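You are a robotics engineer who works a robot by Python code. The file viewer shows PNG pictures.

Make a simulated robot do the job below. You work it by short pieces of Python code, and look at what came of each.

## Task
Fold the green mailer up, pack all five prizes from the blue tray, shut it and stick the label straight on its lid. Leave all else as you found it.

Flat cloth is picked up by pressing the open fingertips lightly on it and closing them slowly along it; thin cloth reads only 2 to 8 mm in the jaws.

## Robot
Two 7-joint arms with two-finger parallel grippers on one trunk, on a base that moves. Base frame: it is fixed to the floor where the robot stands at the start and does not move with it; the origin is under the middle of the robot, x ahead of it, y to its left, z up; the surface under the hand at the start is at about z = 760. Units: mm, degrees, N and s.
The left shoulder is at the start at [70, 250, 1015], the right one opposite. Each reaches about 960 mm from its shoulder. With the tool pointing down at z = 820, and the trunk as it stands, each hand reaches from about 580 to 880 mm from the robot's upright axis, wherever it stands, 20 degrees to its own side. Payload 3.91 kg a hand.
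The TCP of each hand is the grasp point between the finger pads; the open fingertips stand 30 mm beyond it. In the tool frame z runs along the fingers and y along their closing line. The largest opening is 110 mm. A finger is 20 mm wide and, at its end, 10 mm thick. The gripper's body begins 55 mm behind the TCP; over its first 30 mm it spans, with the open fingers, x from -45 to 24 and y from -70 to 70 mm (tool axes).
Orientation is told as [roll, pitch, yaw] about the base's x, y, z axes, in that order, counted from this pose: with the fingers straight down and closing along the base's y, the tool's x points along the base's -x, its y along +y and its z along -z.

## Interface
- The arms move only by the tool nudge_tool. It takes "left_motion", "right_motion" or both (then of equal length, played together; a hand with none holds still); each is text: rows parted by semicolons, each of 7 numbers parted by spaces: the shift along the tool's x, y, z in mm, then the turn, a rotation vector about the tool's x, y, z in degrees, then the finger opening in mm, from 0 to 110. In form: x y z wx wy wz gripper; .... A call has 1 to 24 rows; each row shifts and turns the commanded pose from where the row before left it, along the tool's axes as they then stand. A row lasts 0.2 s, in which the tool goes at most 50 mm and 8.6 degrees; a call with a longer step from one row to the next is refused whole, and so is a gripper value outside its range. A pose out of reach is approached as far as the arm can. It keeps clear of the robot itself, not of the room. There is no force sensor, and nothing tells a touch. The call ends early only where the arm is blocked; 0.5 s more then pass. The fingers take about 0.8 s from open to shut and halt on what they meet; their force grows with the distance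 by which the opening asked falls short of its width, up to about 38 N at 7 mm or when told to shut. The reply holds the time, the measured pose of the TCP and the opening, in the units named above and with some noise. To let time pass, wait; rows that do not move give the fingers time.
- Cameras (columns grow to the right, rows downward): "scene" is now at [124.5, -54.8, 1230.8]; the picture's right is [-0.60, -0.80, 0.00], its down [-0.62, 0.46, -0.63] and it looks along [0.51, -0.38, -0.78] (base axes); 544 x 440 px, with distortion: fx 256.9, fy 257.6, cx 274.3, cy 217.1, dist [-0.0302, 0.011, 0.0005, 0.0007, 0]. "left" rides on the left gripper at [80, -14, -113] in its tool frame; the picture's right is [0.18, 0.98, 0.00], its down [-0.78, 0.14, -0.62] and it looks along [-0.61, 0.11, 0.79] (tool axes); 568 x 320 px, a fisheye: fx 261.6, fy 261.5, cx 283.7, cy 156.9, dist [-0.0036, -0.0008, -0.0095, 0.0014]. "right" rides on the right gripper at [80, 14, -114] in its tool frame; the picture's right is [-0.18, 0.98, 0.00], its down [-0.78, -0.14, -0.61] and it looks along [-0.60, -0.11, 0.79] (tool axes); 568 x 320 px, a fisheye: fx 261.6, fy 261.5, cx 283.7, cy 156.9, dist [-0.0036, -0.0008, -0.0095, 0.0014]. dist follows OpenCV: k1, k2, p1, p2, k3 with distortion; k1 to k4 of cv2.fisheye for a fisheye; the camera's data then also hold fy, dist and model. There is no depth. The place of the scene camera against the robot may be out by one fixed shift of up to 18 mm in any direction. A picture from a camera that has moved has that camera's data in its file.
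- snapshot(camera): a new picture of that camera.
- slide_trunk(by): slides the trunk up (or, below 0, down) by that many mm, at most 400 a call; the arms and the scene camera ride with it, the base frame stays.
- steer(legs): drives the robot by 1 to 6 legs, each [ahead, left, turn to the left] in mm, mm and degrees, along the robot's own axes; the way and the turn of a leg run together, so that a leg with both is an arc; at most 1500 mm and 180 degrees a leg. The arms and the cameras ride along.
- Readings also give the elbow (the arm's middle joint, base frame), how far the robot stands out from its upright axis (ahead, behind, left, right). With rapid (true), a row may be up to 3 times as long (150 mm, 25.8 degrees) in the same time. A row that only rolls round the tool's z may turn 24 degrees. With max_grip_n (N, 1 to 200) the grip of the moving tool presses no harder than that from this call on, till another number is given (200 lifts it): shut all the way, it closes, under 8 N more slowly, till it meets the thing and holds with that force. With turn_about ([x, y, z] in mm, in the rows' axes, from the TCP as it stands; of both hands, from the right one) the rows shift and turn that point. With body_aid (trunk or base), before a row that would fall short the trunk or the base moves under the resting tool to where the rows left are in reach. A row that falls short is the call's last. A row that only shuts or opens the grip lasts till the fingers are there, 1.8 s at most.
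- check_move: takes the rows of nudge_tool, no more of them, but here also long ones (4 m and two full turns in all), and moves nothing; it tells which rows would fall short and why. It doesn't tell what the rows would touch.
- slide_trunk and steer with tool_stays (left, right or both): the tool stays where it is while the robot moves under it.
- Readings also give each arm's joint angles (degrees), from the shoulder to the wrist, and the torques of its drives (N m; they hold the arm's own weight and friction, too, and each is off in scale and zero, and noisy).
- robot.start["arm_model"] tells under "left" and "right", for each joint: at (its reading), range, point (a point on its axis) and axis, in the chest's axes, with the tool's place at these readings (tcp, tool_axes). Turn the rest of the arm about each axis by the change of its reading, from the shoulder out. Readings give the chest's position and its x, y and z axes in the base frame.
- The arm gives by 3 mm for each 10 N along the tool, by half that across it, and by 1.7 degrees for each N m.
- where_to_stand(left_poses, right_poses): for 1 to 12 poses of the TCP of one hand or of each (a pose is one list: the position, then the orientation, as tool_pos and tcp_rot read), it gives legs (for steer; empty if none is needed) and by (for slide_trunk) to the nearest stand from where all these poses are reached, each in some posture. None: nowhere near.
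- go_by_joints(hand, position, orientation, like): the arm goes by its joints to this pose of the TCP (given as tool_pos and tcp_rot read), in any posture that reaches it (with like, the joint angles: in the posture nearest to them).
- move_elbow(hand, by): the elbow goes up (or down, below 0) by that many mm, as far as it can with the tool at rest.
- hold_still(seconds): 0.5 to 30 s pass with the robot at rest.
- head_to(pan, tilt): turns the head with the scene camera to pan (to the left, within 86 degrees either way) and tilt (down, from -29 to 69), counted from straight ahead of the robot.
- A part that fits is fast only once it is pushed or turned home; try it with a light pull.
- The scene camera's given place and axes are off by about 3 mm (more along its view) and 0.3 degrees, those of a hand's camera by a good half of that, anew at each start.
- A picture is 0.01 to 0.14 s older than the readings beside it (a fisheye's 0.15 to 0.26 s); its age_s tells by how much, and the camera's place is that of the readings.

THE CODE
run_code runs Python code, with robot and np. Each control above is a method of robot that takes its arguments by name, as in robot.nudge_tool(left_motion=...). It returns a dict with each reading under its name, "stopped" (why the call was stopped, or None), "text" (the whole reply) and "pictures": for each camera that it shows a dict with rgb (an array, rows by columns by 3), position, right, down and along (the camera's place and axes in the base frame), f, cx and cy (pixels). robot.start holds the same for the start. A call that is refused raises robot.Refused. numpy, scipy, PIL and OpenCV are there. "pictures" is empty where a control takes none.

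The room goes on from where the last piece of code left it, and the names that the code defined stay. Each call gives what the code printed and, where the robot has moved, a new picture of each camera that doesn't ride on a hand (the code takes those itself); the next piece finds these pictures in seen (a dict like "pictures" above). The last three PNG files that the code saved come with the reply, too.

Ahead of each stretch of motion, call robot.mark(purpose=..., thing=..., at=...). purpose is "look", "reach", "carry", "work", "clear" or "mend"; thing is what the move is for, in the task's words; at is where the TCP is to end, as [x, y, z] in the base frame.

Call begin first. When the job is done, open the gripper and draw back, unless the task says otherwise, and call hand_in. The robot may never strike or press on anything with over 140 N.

Request:
begin()

```text
The code runs in /workdir/runs/start0.
t: 0.0
left_tool_pos: [491.2, -100.8, 960.0]
left_tcp_rot: [0.0, 0.1, 0.0]
left_finger_gap: 110.1
left_joint angles: [85.5, 0.9, -64.9, 93.1, 86.4, -115.1, 90.4]
left_joint torques: [22.54, -1.55, 10.16, 2.09, 0.01, -0.06, 0.0]
left_elbow: [466.5, 240.0, 992.7]
right_tool_pos: [421.9, -449.3, 983.8]
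right_tcp_rot: [0.1, -0.1, 0.0]
right_finger_gap: 109.9
right_joint angles: [79.2, 81.4, -51.7, 118.4, -77.7, 114.8, -140.8]
right_joint torques: [10.05, 2.9, 7.73, -1.48, 0.16, -0.02, -0.04]
right_elbow: [146.1, -640.5, 1011.8]
trunk travel left (down, up): [-450.0, 490.0]
robot x, y, heading: [-2.0, -3.4, -0.0]
stands out: [545.0, 290.0, 317.0, 722.0]
chest position: [2.5, -2.6, 1019.2]
chest axes: [[1.0, 0.0, -0.0034], [0.0, 1.0, 0.0021], [0.0034, -0.0021, 1.0]]
head pan, tilt: [-36.6, 50.8]
at 0 s; pictures: scene
```

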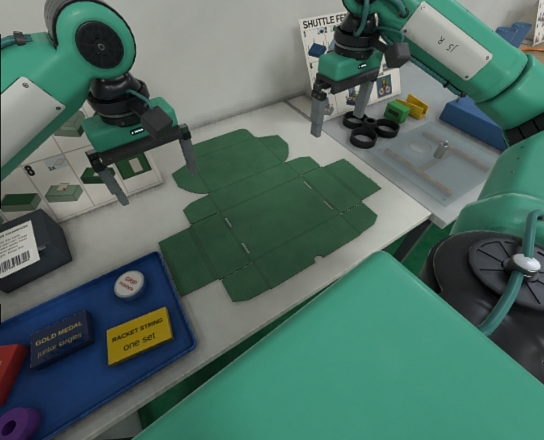

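```python
import cv2, json
from PIL import Image
print(robot.start.keys())
print(robot.start['text'])
print(json.dumps(robot.start['arm_model'], default=lambda o: np.asarray(o).tolist()))
def snap(cam, name=None, scale=2):
    r = robot.snapshot(camera=cam)
    p = r['pictures'][cam]
    if name:
        im = Image.fromarray(np.asarray(p['rgb']).astype(np.uint8))
        im = im.resize((im.width*scale, im.height*scale), Image.LANCZOS)
        im.save(name)
    return p
ps = snap('scene','s0.png',3)
pl = snap('left','l0.png')
pr = snap('right','r0.png')
for p in (ps,pl,pr):
    print({k:v for k,v in p.items() if k!='rgb'})
```

```text
dict_keys(['stopped', 'text', 't', 'left_tool_pos', 'left_tcp_rot', 'left_finger_gap', 'left_joint angles', 'left_joint torques', 'left_elbow', 'right_tool_pos', 'right_tcp_rot', 'right_finger_gap', 'right_joint angles', 'right_joint torques', 'right_elbow', 'trunk travel left (down, up)', 'robot x, y, heading', 'stands out', 'chest position', 'chest axes', 'head pan, tilt', 'pictures', 'arm_model'])
t: 0.0
left_tool_pos: [491.2, -100.8, 960.0]
left_tcp_rot: [0.0, 0.1, 0.0]
left_finger_gap: 110.1
left_joint angles: [85.5, 0.9, -64.9, 93.1, 86.4, -115.1, 90.4]
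left_joint torques: [22.54, -1.55, 10.16, 2.09, 0.01, -0.06, 0.0]
left_elbow: [466.5, 240.0, 992.7]
right_tool_pos: [421.9, -449.3, 983.8]
right_tcp_rot: [0.1, -0.1, 0.0]
right_finger_gap: 109.9
right_joint angles: [79.2, 81.4, -51.7, 118.4, -77.7, 114.8, -140.8]
right_joint torques: [10.05, 2.9, 7.73, -1.48, 0.16, -0.02, -0.04]
right_elbow: [146.1, -640.5, 1011.8]
trunk travel left (down, up): [-450.0, 490.0]
robot x, y, heading: [-2.0, -3.4, -0.0]
stands out: [545.0, 290.0, 317.0, 722.0]
chest position: [2.5, -2.6, 1019.2]
chest axes: [[1.0, 0.0, -0.0034], [0.0, 1.0, 0.0021], [0.0034, -0.0021, 1.0]]
head pan, tilt: [-36.6, 50.8]
{"left": {"at": [85.53, 0.87, -64.95, 93.06, 86.36, -115.07, 90.36], "range": [[-66.0, 170.0], [-23.0, 147.0], [-147.0, 147.0], [2.0, 144.0], [-164.0, 164.0], [-115.0, 115.0], [-172.0, 172.0]], "point": [[66.6, 176.5, -4.3], [66.6, 252.1, -4.5], [186.2, 253.9, -13.4], [466.3, 240.0, -25.8], [485.4, 132.3, 23.6], [483.3, -95.3, 130.9], [483.6, -95.5, 75.9]], "axis": [[0.0, -1.0, 0.0021], [0.0745, 0.0021, 0.9972], [-0.9971, -0.015, 0.0745], [-0.0611, -0.4252, -0.903], [0.0081, 0.9045, -0.4265], [-1.0, 0.0062, -0.0057], [-0.0057, 0.0031, 1.0]], "slides": [false, false, false, false, false, false, false], "tcp": [484.4, -95.9, -59.1], "tool_axes": [[-1.0, 0.0, -0.0057], [0.0, 1.0, -0.0031], [0.0057, -0.0031, -1.0]]}, "right": {"at": [79.15, 81.4, -51.71, 118.44, -77.72, 114.77, -140.84], "range": [[-66.0, 170.0], [-23.0, 147.0], [-147.0, 147.0], [2.0, 144.0], [-164.0, 164.0], [-115.0, 115.0], [-172.0, 172.0]], "point": [[66.6, -172.3, -3.6], [66.6, -247.9, -3.4], [84.2, -366.6, -6.5], [142.9, -641.1, -4.4], [236.9, -589.3, 49.5], [413.4, -444.6, 155.5], [413.7, -444.8, 100.5]], "axis": [[0.0, -1.0, 0.0021], [-0.1849, -0.002, -0.9828], [0.1469, -0.9888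, -0.0256], [-0.4571, -0.0908, 0.8848], [0.7014, 0.5749, 0.4213], [-0.6316, 0.7753, -0.0063], [0.006, -0.0032, -1.0]], "slides": [false, false, false, false, false, false, false], "tcp": [414.5, -445.2, -34.5], "tool_axes": [[-1.0, -0.0001, -0.006], [-0.0001, 1.0, -0.0032], [0.006, -0.0032, -1.0]]}}
{'position': array([ 124.5,  -54.8, 1230.8]), 'right': array([-5.957e-01, -8.032e-01,  3.000e-04]), 'down': array([-0.6244,  0.4628, -0.6293]), 'along': array([ 0.5053, -0.3751, -0.7772]), 'f': 256.9, 'cx': 274.3, 'cy': 217.1, 'fy': 257.6, 'dist': array([-0.0302,  0.011 ,  0.0005,  0.0007,  0.    ]), 'model': 'radial', 'age_s': 0.036}
{'position': array([ 412.9, -114.5, 1076.4]), 'right': array([-0.1774,  0.9841,  0.0022]), 'down': array([0.7763, 0.1386, 0.615 ]), 'along': array([ 0.6049,  0.1109, -0.7886]), 'f': 261.6, 'cx': 283.7, 'cy': 156.9, 'fy': 261.5, 'dist': array([-0.0036, -0.0008, -0.0095,  0.0014]), 'model': 'fisheye', 'age_s': 0.189}
{'position': array([ 339.8, -434.5, 1096.4]), 'right': array([1.773e-01, 9.841e-01, 5.000e-04]), 'down': array([ 0.7762, -0.1402,  0.6147]), 'along': array([ 0.605 , -0.1086, -0.7888]), 'f': 261.6, 'cx': 283.7, 'cy': 156.9, 'fy': 261.5, 'dist': array([-0.0036, -0.0008, -0.0095,  0.0014]), 'model': 'fisheye', 'age_s': 0.213}
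at 0 s; pictures: s0.png, l0.png, r0.png
```

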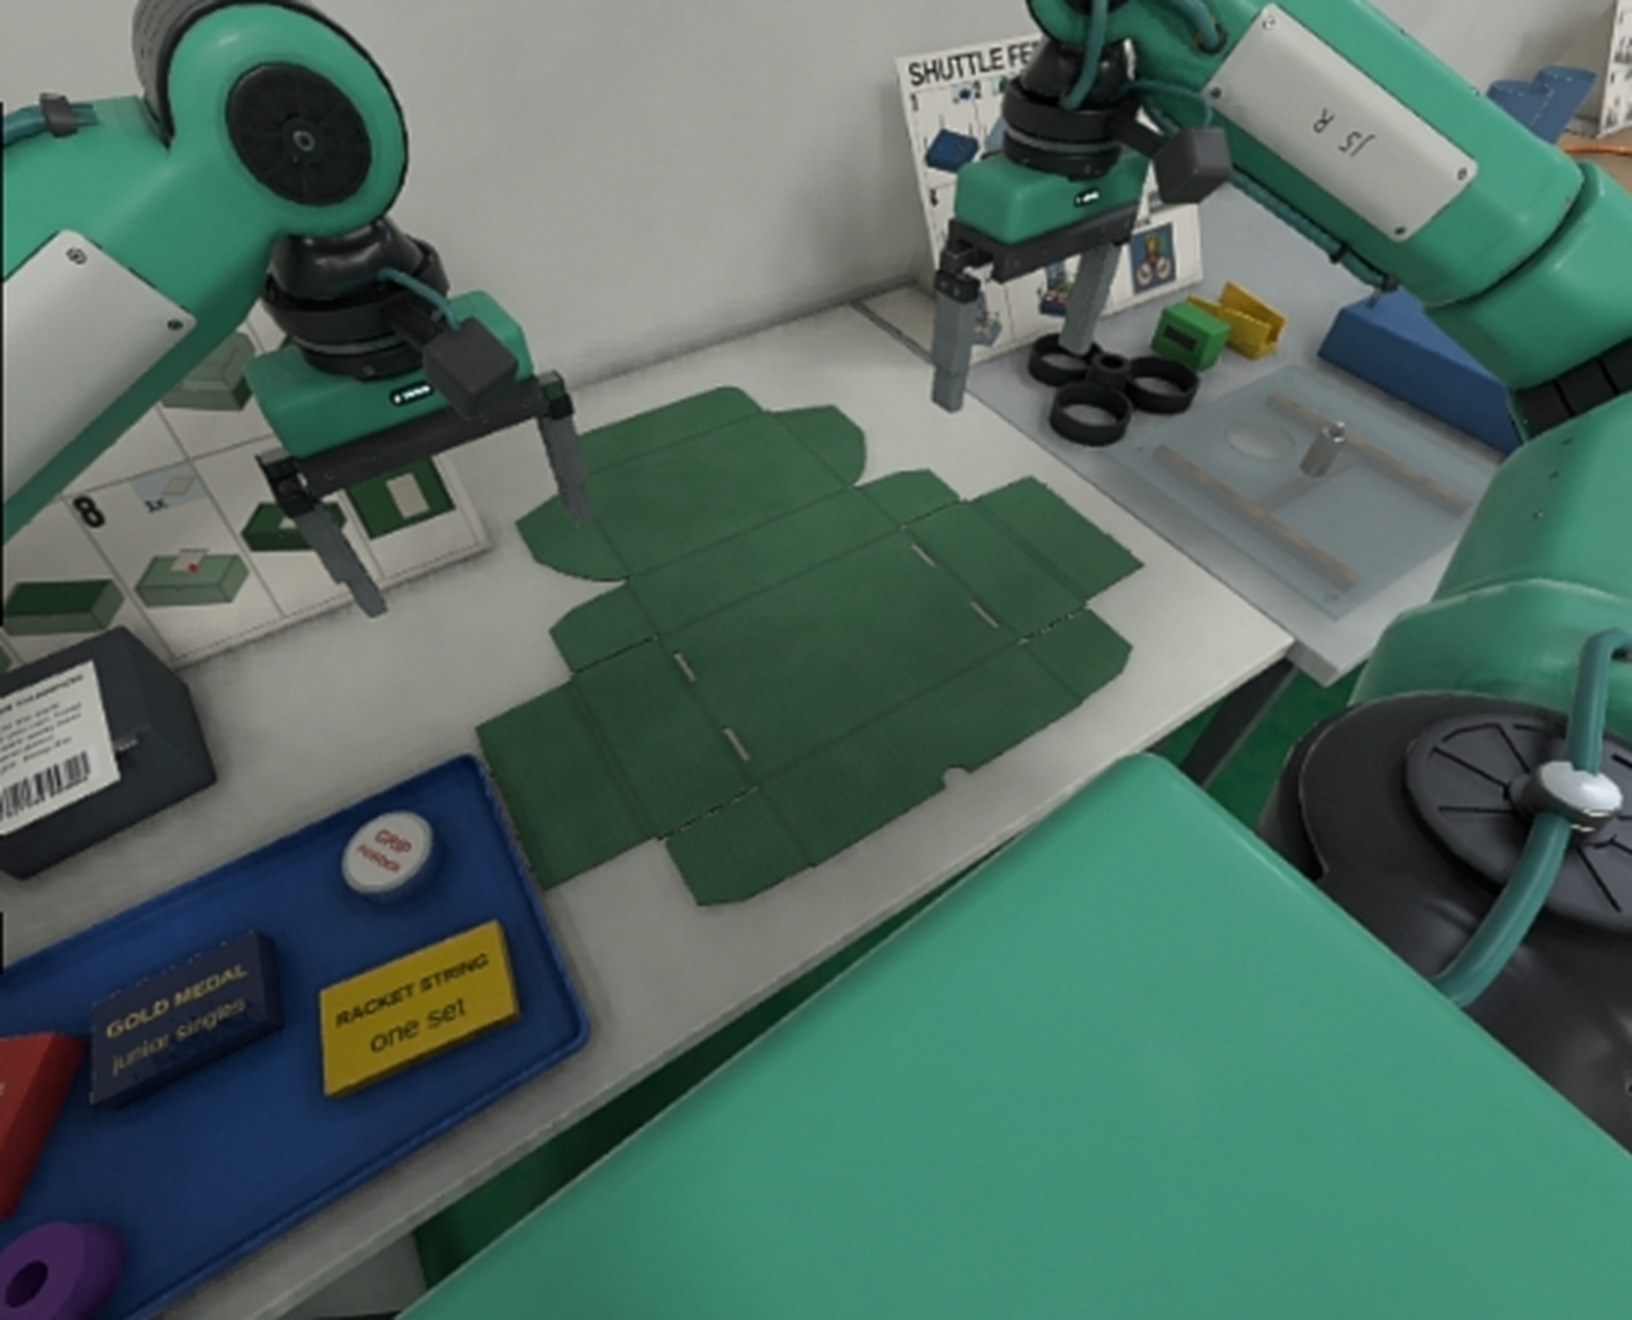

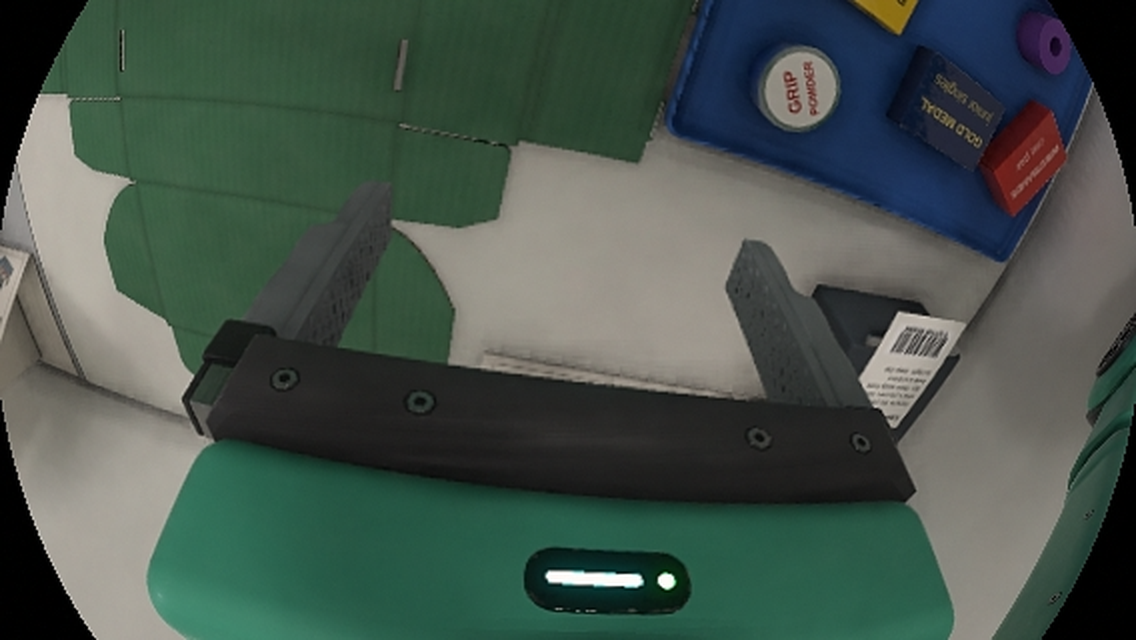

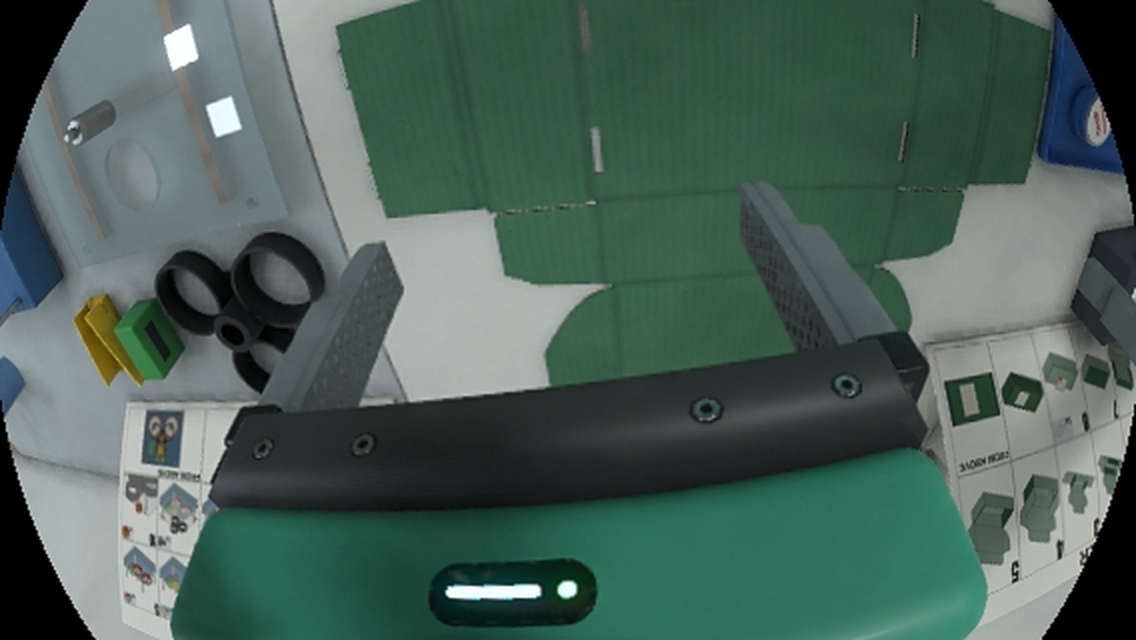

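```python
from scipy.spatial.transform import Rotation as Rot
def camR(p): return np.stack([p['right'],p['down'],p['along']],1).astype(float)
def K(p): return np.array([[p['f'],0,p['cx']],[0,p.get('fy',p['f']),p['cy']],[0,0,1.]])
def proj(p, P):
    P=np.asarray(P,float); sh=P.shape[:-1]; P=P.reshape(-1,3)
    c=(P-np.asarray(p['position']))@camR(p)
    d=np.asarray(p['dist'],float)
    if p['model']=='fisheye':
        r=np.hypot(c[:,0],c[:,1]); th=np.arctan2(r,c[:,2])
        thd=th*(1+d[0]*th**2+d[1]*th**4+d[2]*th**6+d[3]*th**8)
        s=thd/np.maximum(r,1e-9); x=c[:,0]*s; y=c[:,1]*s
        bad=th>1.45
    else:
        z=np.maximum(c[:,2],1e-6); a=c[:,0]/z; b=c[:,1]/z; r2=a*a+b*b
        k=1+d[0]*r2+d[1]*r2**2+d[4]*r2**3
        x=a*k+2*d[2]*a*b+d[3]*(r2+2*a*a); y=b*k+d[2]*(r2+2*b*b)+2*d[3]*a*b
        bad=(c[:,2]<1)|(r2>4)
    u=p['f']*x+p['cx']; v=p['fy']*y+p['cy']
    u[bad]=-1e4; v[bad]=-1e4
    return np.stack([u,v],-1).reshape(sh+(2,))
def ray(p, uv):
    uv=np.asarray(uv,float).reshape(-1,2); d=np.asarray(p['dist'],float)
    x=(uv[:,0]-p['cx'])/p['f']; y=(uv[:,1]-p['cy'])/p['fy']
    if p['model']=='fisheye':
        thd=np.hypot(x,y); th=thd.copy()
        for _ in range(20): th=thd/(1+d[0]*th**2+d[1]*th**4+d[2]*th**6+d[3]*th**8)
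        s=np.sin(th)/np.maximum(thd,1e-9); c=np.stack([x*s,y*s,np.cos(th)],1)
    else:
        n=cv2.undistortPoints(uv.reshape(-1,1,2),K(p),d).reshape(-1,2)
        c=np.c_[n,np.ones(len(n))]; c/=np.linalg.norm(c,axis=1)[:,None]
    return c@camR(p).T
def onz(p, uv, z):
    r=ray(p,uv); o=np.asarray(p['position'],float)
    return o+r*((z-o[2])/r[:,2])[:,None]
def tri(obs):
    A=np.zeros((3,3)); b=np.zeros(3); L=[]
    for p,uv in obs:
        r=ray(p,uv)[0]; o=np.asarray(p['position'],float); M=np.eye(3)-np.outer(r,r); A+=M; b+=M@o; L.append((M,o))
    X=np.linalg.solve(A,b)
    return X,[float(np.linalg.norm(M@(X-o))) for M,o in L]
def ortho(p, z, xr, yr, res=0.5, name=None, grid=50):
    # image: up = +x, left = +y
    xs=np.arange(xr[1],xr[0],-res); ys=np.arange(yr[1],yr[0],-res)
    X,Y=np.meshgrid(xs,ys,indexing='ij')
    uv=proj(p,np.stack([X,Y,np.full_like(X,z)],-1)).astype(np.float32)
    im=cv2.remap(np.asarray(p['rgb']).astype(np.uint8),uv[...,0],uv[...,1],cv2.INTER_CUBIC)
    im=np.ascontiguousarray(im)
    if grid:
        for x in np.arange(np.ceil(xr[0]/grid)*grid,xr[1],grid):
            r=int(round((xr[1]-x)/res))
            cv2.putText(im,str(int(x)),(2,r+4),0,0.45,(255,255,0),1)
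            for y in np.arange(np.ceil(yr[0]/grid)*grid,yr[1],grid):
                c=int(round((yr[1]-y)/res)); cv2.drawMarker(im,(c,r),(255,255,0),0,6,1)
        for y in np.arange(np.ceil(yr[0]/grid)*grid,yr[1],grid):
            c=int(round((yr[1]-y)/res)); cv2.putText(im,str(int(y)),(c-15,12),0,0.45,(255,255,0),1)
    if name: Image.fromarray(im).save(name)
    return im
def avg(cam,n=6):
    ps=[robot.snapshot(camera=cam)['pictures'][cam] for _ in range(n)]
    p=dict(ps[-1]); p['rgb']=np.mean([np.asarray(q['rgb'],float) for q in ps],0).round().astype(np.uint8)
    for k in ('position','right','down','along'): p[k]=np.mean([q[k] for q in ps],0)
    return p
S0=avg('scene'); L0=avg('left'); R0=avg('right')
ortho(S0,760,(200,720),(-620,150),0.55,'o_s.png')
ortho(L0,760,(200,720),(-620,150),0.55,'o_l.png')
ortho(R0,760,(200,720),(-620,150),0.55,'o_r.png')
```

```text
at 0 s; pictures: o_s.png, o_l.png, o_r.png
```

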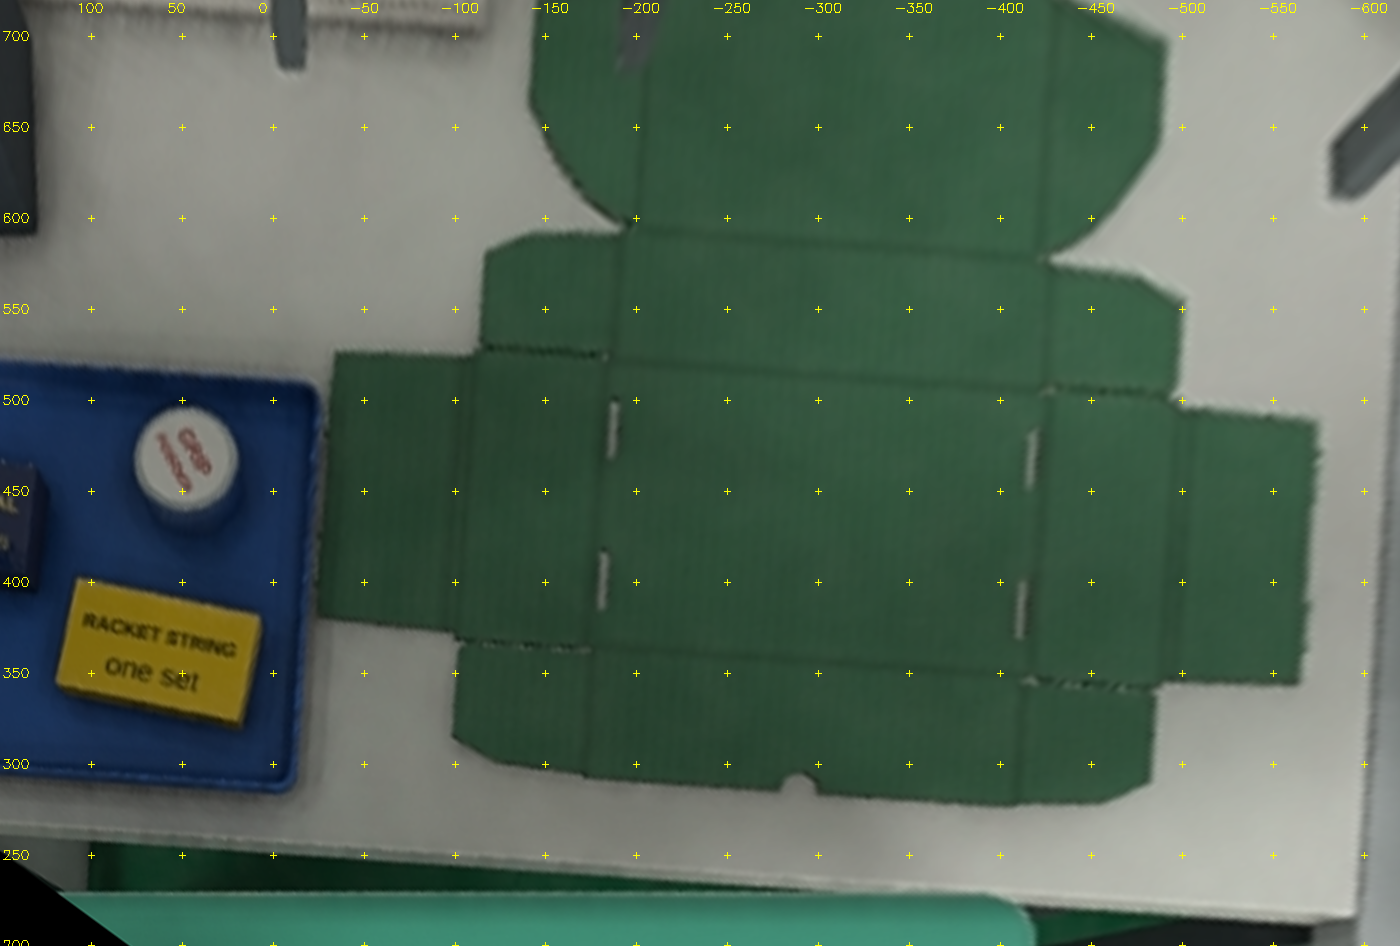

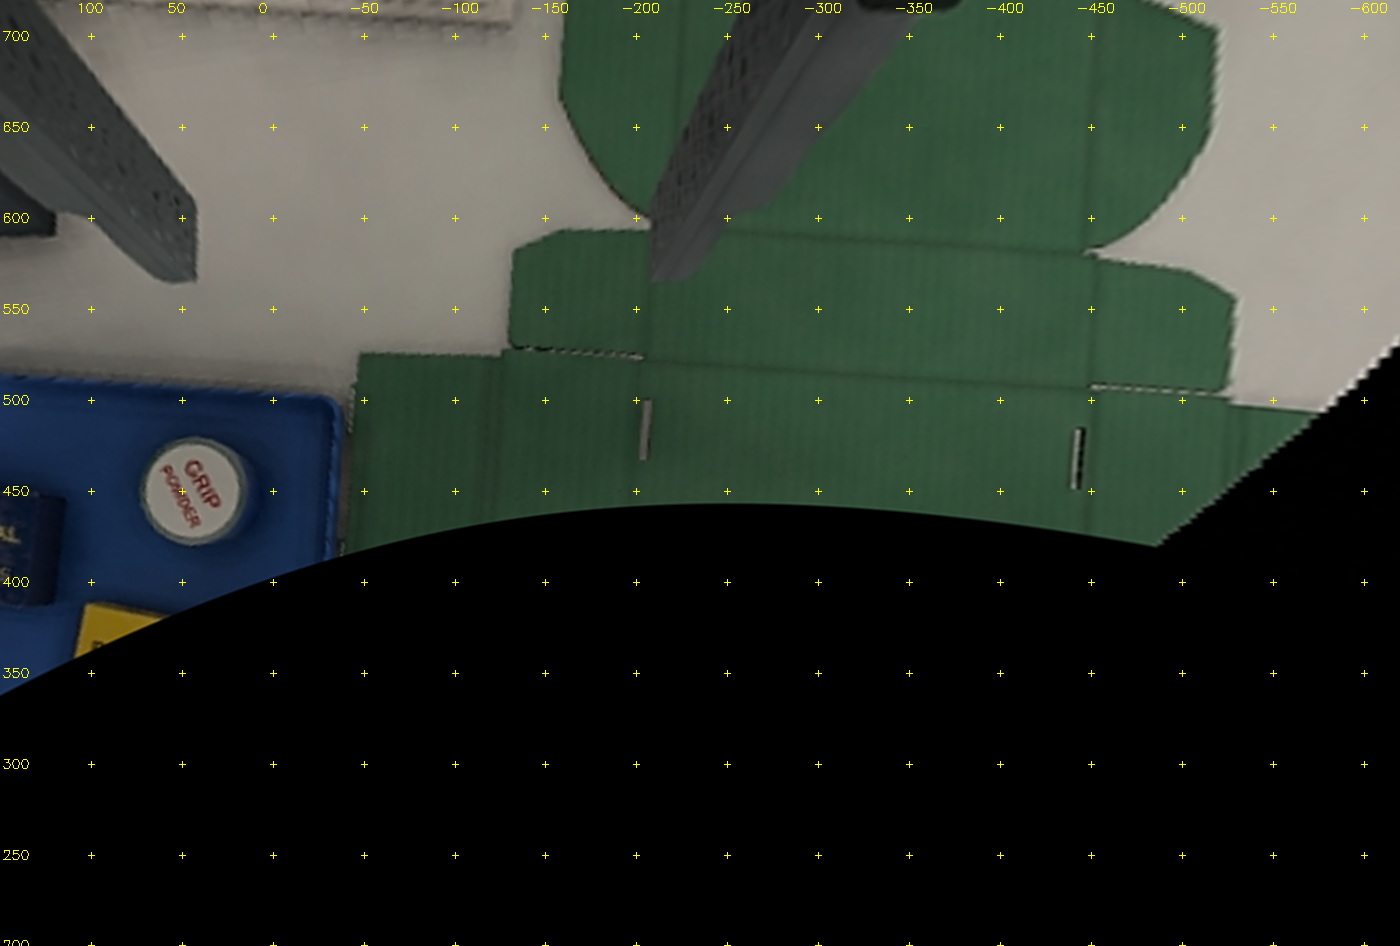

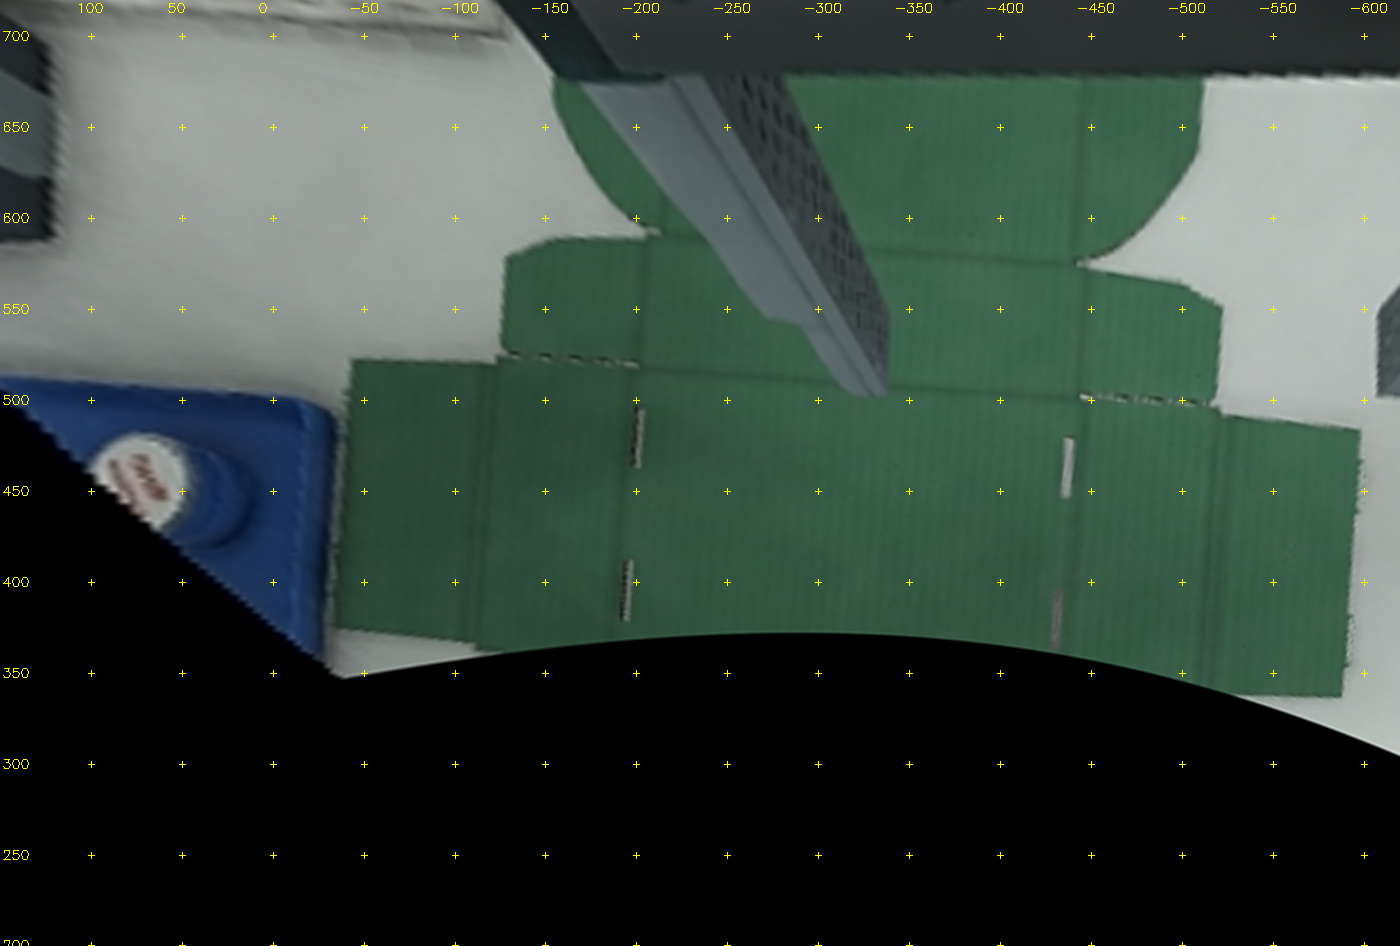

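```python
robot.mark(purpose="look", thing="blue tray, label and instruction sheet", at=[491,-101,960])
r=robot.head_to(pan=8, tilt=42)
print(r['text'])
S1=avg('scene')
def save(p,name,scale=3,crop=None):
    a=np.asarray(p['rgb']).astype(np.uint8)
    if crop: a=a[crop[1]:crop[3],crop[0]:crop[2]]
    im=Image.fromarray(a); im=im.resize((int(im.width*scale),int(im.height*scale)),Image.LANCZOS); im.save(name)
save(S1,'s1.png')
def view(p,target,fov=40,size=(1200,900),up=(0,0,1),name=None):
    o=np.asarray(p['position'],float); a=np.asarray(target,float)-o; a/=np.linalg.norm(a)
    r=np.cross(a,up); r/=np.linalg.norm(r); d=np.cross(a,r)
    f=size[0]/2/np.tan(np.radians(fov/2))
    U,V=np.meshgrid(np.arange(size[0])-size[0]/2,np.arange(size[1])-size[1]/2)
    P=o+300*(a+U[...,None]/f*r+V[...,None]/f*d)
    uv=proj(p,P).astype(np.float32)
    im=cv2.remap(np.asarray(p['rgb']).astype(np.uint8),uv[...,0],uv[...,1],cv2.INTER_CUBIC)
    if name: Image.fromarray(im).save(name)
    return dict(rgb=im,position=o,right=r,down=d,along=a,f=f,fy=f,cx=size[0]/2,cy=size[1]/2,dist=np.zeros(5),model='radial')
_=view(R0,[730,0,860],45,name='v.png')
```

```text
t: 1.5
left_tool_pos: [490.9, -101.0, 959.9]
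left_tcp_rot: [0.0, 0.1, 0.0]
left_finger_gap: 110.1
left_joint angles: [85.5, 0.8, -65.0, 93.0, 86.4, -115.1, 90.4]
left_joint torques: [23.17, -1.49, 8.6, 2.52, 0.2, -0.05, -0.04]
left_elbow: [466.5, 240.0, 992.7]
right_tool_pos: [422.2, -449.7, 984.0]
right_tcp_rot: [0.1, 0.0, 0.0]
right_finger_gap: 109.9
right_joint angles: [79.2, 81.4, -51.7, 118.3, -77.7, 114.8, -140.9]
right_joint torques: [9.76, 3.23, 7.9, -0.85, 0.14, -0.02, -0.02]
right_elbow: [146.1, -640.5, 1011.8]
trunk travel left (down, up): [-450.0, 490.0]
robot x, y, heading: [-2.0, -3.4, -0.0]
stands out: [545.0, 290.0, 317.0, 722.0]
chest position: [2.5, -2.6, 1019.2]
chest axes: [[1.0, 0.0, -0.0034], [0.0, 1.0, 0.0021], [0.0034, -0.0021, 1.0]]
head pan, tilt: [8.0, 41.9]
at 2 s; pictures: scene, s1.png, v.png
```

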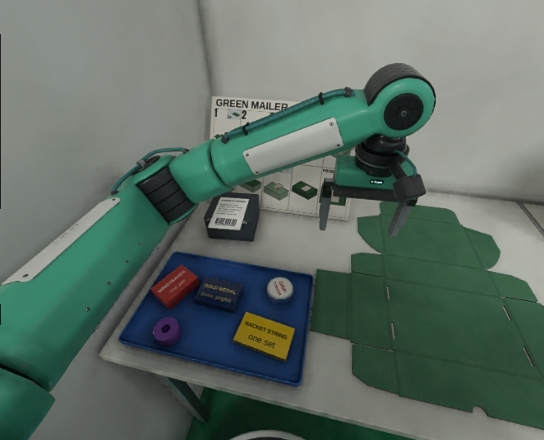

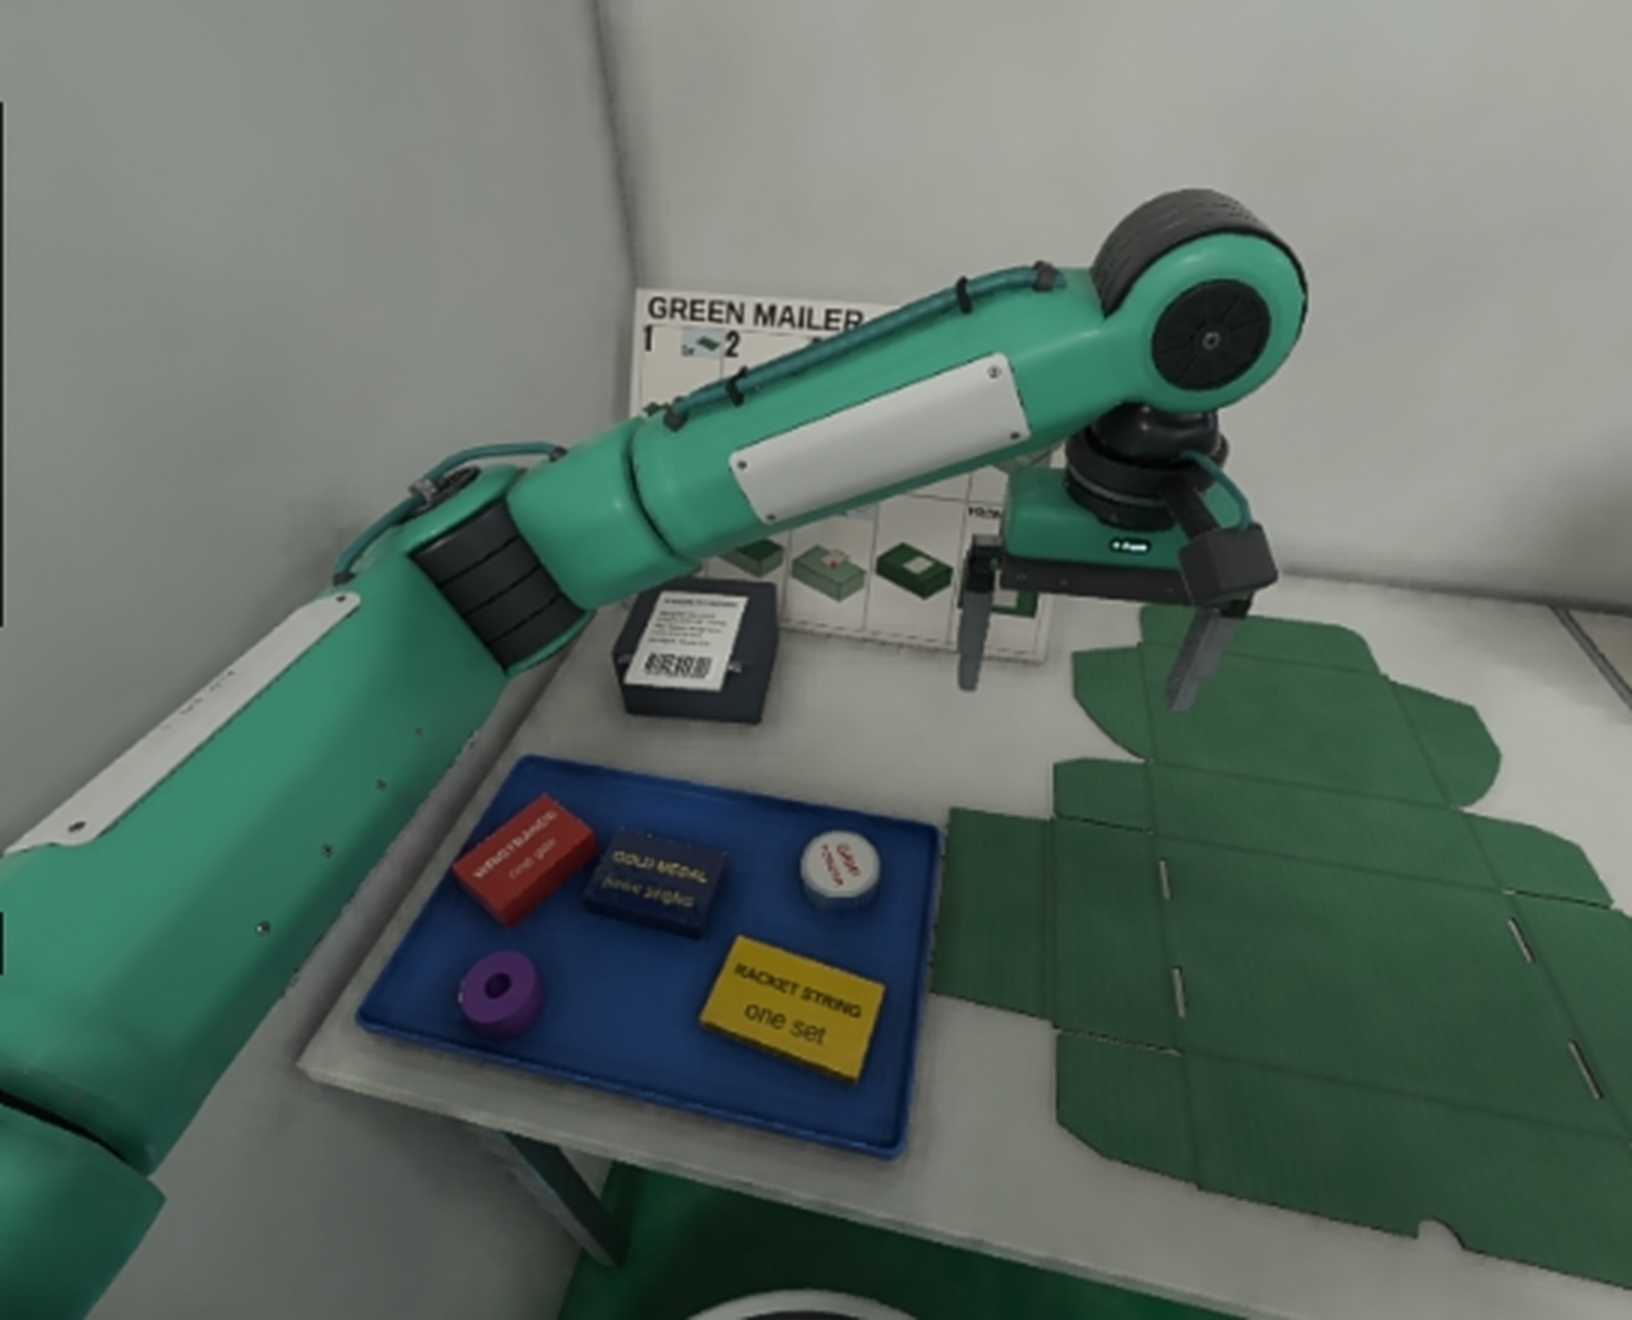

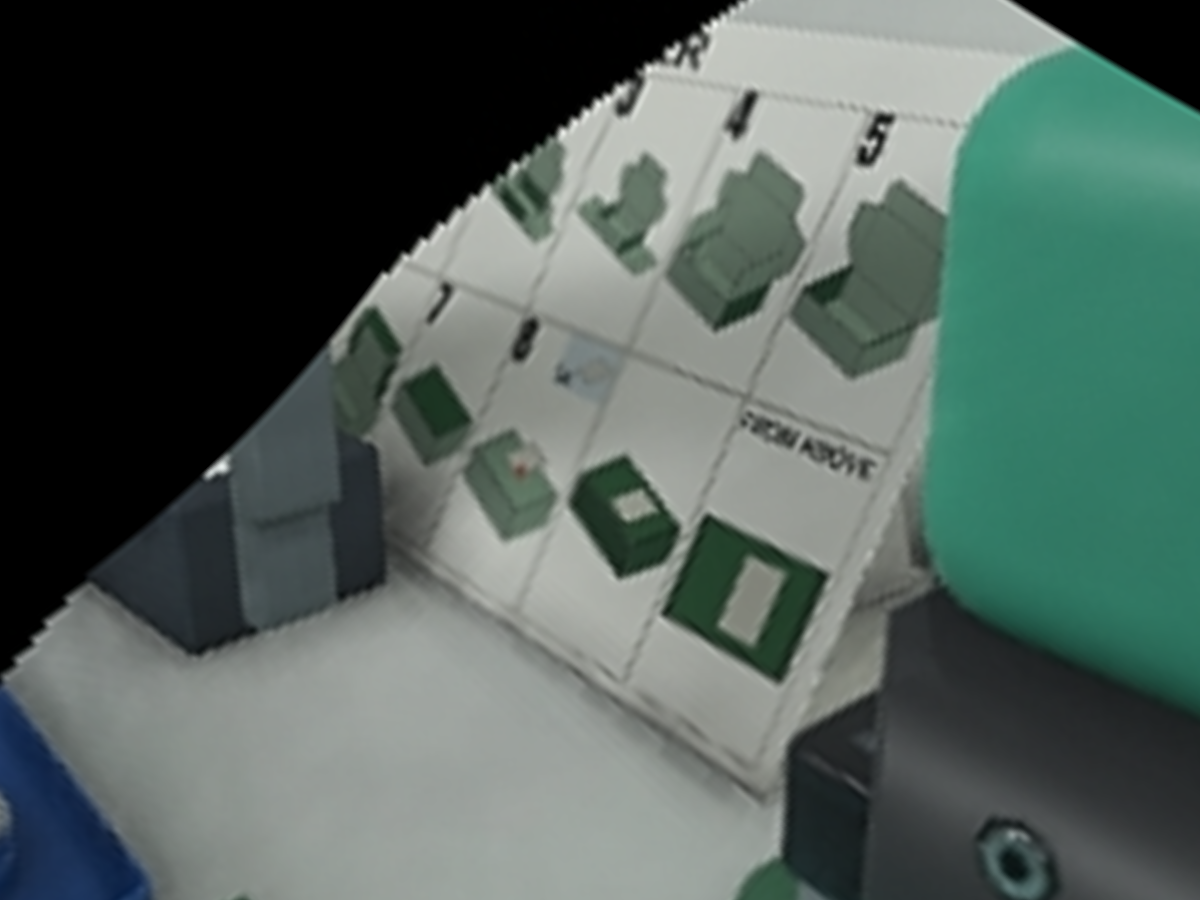

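```python
R0M=np.diag([-1.,1,-1])
def Rtool(rpy): return Rot.from_euler('xyz',rpy,degrees=True).as_matrix()@R0M
def rpy(Rm): return Rot.from_matrix(Rm@R0M.T).as_euler('xyz',degrees=True)
def state(n=5):
    rs=[robot.snapshot(camera='scene') for _ in range(n)]
    out={}
    for k in rs[0]:
        if k in('text','pictures','stopped'): continue
        try: out[k]=np.mean([np.asarray(r[k],float) for r in rs],0)
        except Exception: out[k]=rs[-1][k]
    return out
st=state(8); print(st)
def draw(p,lines,name=None,scale=3,crop=None,im=None):
    a=np.asarray(p['rgb']).astype(np.uint8)
    a=cv2.resize(a,None,fx=scale,fy=scale,interpolation=cv2.INTER_CUBIC)
    for L,c in lines:
        L=np.asarray(L,float)
        if len(L)==1:
            q=(proj(p,L)[0]+0.5)*scale-0.5; cv2.drawMarker(a,tuple(int(round(v)) for v in q),c,0,10,1); continue
        P=np.concatenate([np.linspace(L[i],L[i+1],12) for i in range(len(L)-1)])
        q=(proj(p,P)+0.5)*scale-0.5
        for i in range(len(q)-1):
            if q[i].min()>-5000 and q[i+1].min()>-5000:
                cv2.line(a,tuple(int(round(v*8)) for v in q[i]),tuple(int(round(v*8)) for v in q[i+1]),c,1,cv2.LINE_AA,3)
    if crop: a=a[crop[1]*scale:crop[3]*scale,crop[0]*scale:crop[2]*scale]
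    if name: Image.fromarray(a).save(name)
    return a
def fingerlines(pos,Rm,gap,c=(255,0,0)):
    out=[]
    for s in(1,-1):
        y0=s*gap/2; y1=s*(gap/2+10)
        for L in ([[10,y0,30],[-10,y0,30],[-10,y1,30],[10,y1,30],[10,y0,30]],[[10,y0,30],[10,y0,-40]],[[-10,y0,30],[-10,y0,-40]],[[10,y1,30],[10,y1,0]]):
            out.append((np.asarray(L,float)@Rm.T+pos,c))
    return out
fl=fingerlines(st['left_tool_pos'],Rtool(st['left_tcp_rot']),110); fr=fingerlines(st['right_tool_pos'],Rtool(st['right_tcp_rot']),110)
_=draw(L0,fl,'a.png',5,(100,70,460,220)); _=draw(R0,fr,'b.png',5,(110,70,470,220)); _=draw(S0,fl+fr,'c.png',5,(70,60,390,220))
```

```text
{'taken': ''}
Traceback (most recent call last):
  File "code4", line 36, in <module>
    fl=fingerlines(st['left_tool_pos'],Rtool(st['left_tcp_rot']),110); fr=fingerlines(st['right_tool_pos'],Rtool(st['right_tcp_rot']),110)
                   ~~^^^^^^^^^^^^^^^^^
KeyError: 'left_tool_pos'
at 2 s; pictures: none, as the robot has not moved
```

```python
print(robot.snapshot(camera='left').keys(), robot.snapshot(camera='left')['text'])
st={k:np.asarray(v,float) for k,v in robot.start.items() if k not in('text','pictures','stopped','arm_model')}
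fl=fingerlines(st['left_tool_pos'],Rtool(st['left_tcp_rot']),110); fr=fingerlines(st['right_tool_pos'],Rtool(st['right_tcp_rot']),110)
_=draw(L0,fl,'a.png',5,(100,70,460,220)); _=draw(R0,fr,'b.png',5,(110,70,470,220)); _=draw(S0,fl+fr,'c.png',5,(70,60,390,220))
for P,h in((L0,'left'),(R0,'right')):
    Rm=Rtool(st[h+'_tcp_rot']); print(Rm.T@(P['position']-st[h+'_tool_pos']), (Rm.T@camR(P)).T)
print([robot.snapshot(camera='left')['pictures']['left']['position'] for _ in range(4)])
```

```text
dict_keys(['stopped', 'text', 'taken', 'pictures']) taken
[  78.50303696  -13.7        -116.2631635 ] [[ 0.17740357  0.9841     -0.00189038]
 [-0.77522544  0.1386     -0.61635396]
 [-0.60627544  0.1109      0.78754305]]
[  81.90335098   14.99675122 -112.71711738] [[-0.1773006   0.98409883  0.00152703]
 [-0.77727167 -0.1391293  -0.6135881 ]
 [-0.60362236 -0.10997839  0.78966398]]
[array([ 412.7, -114.9, 1076.4]), array([ 412.7, -114.9, 1076.4]), array([ 412.7, -114.9, 1076.4]), array([ 412.7, -114.9, 1076.4])]
at 2 s; pictures: a.png, b.png, c.png
```

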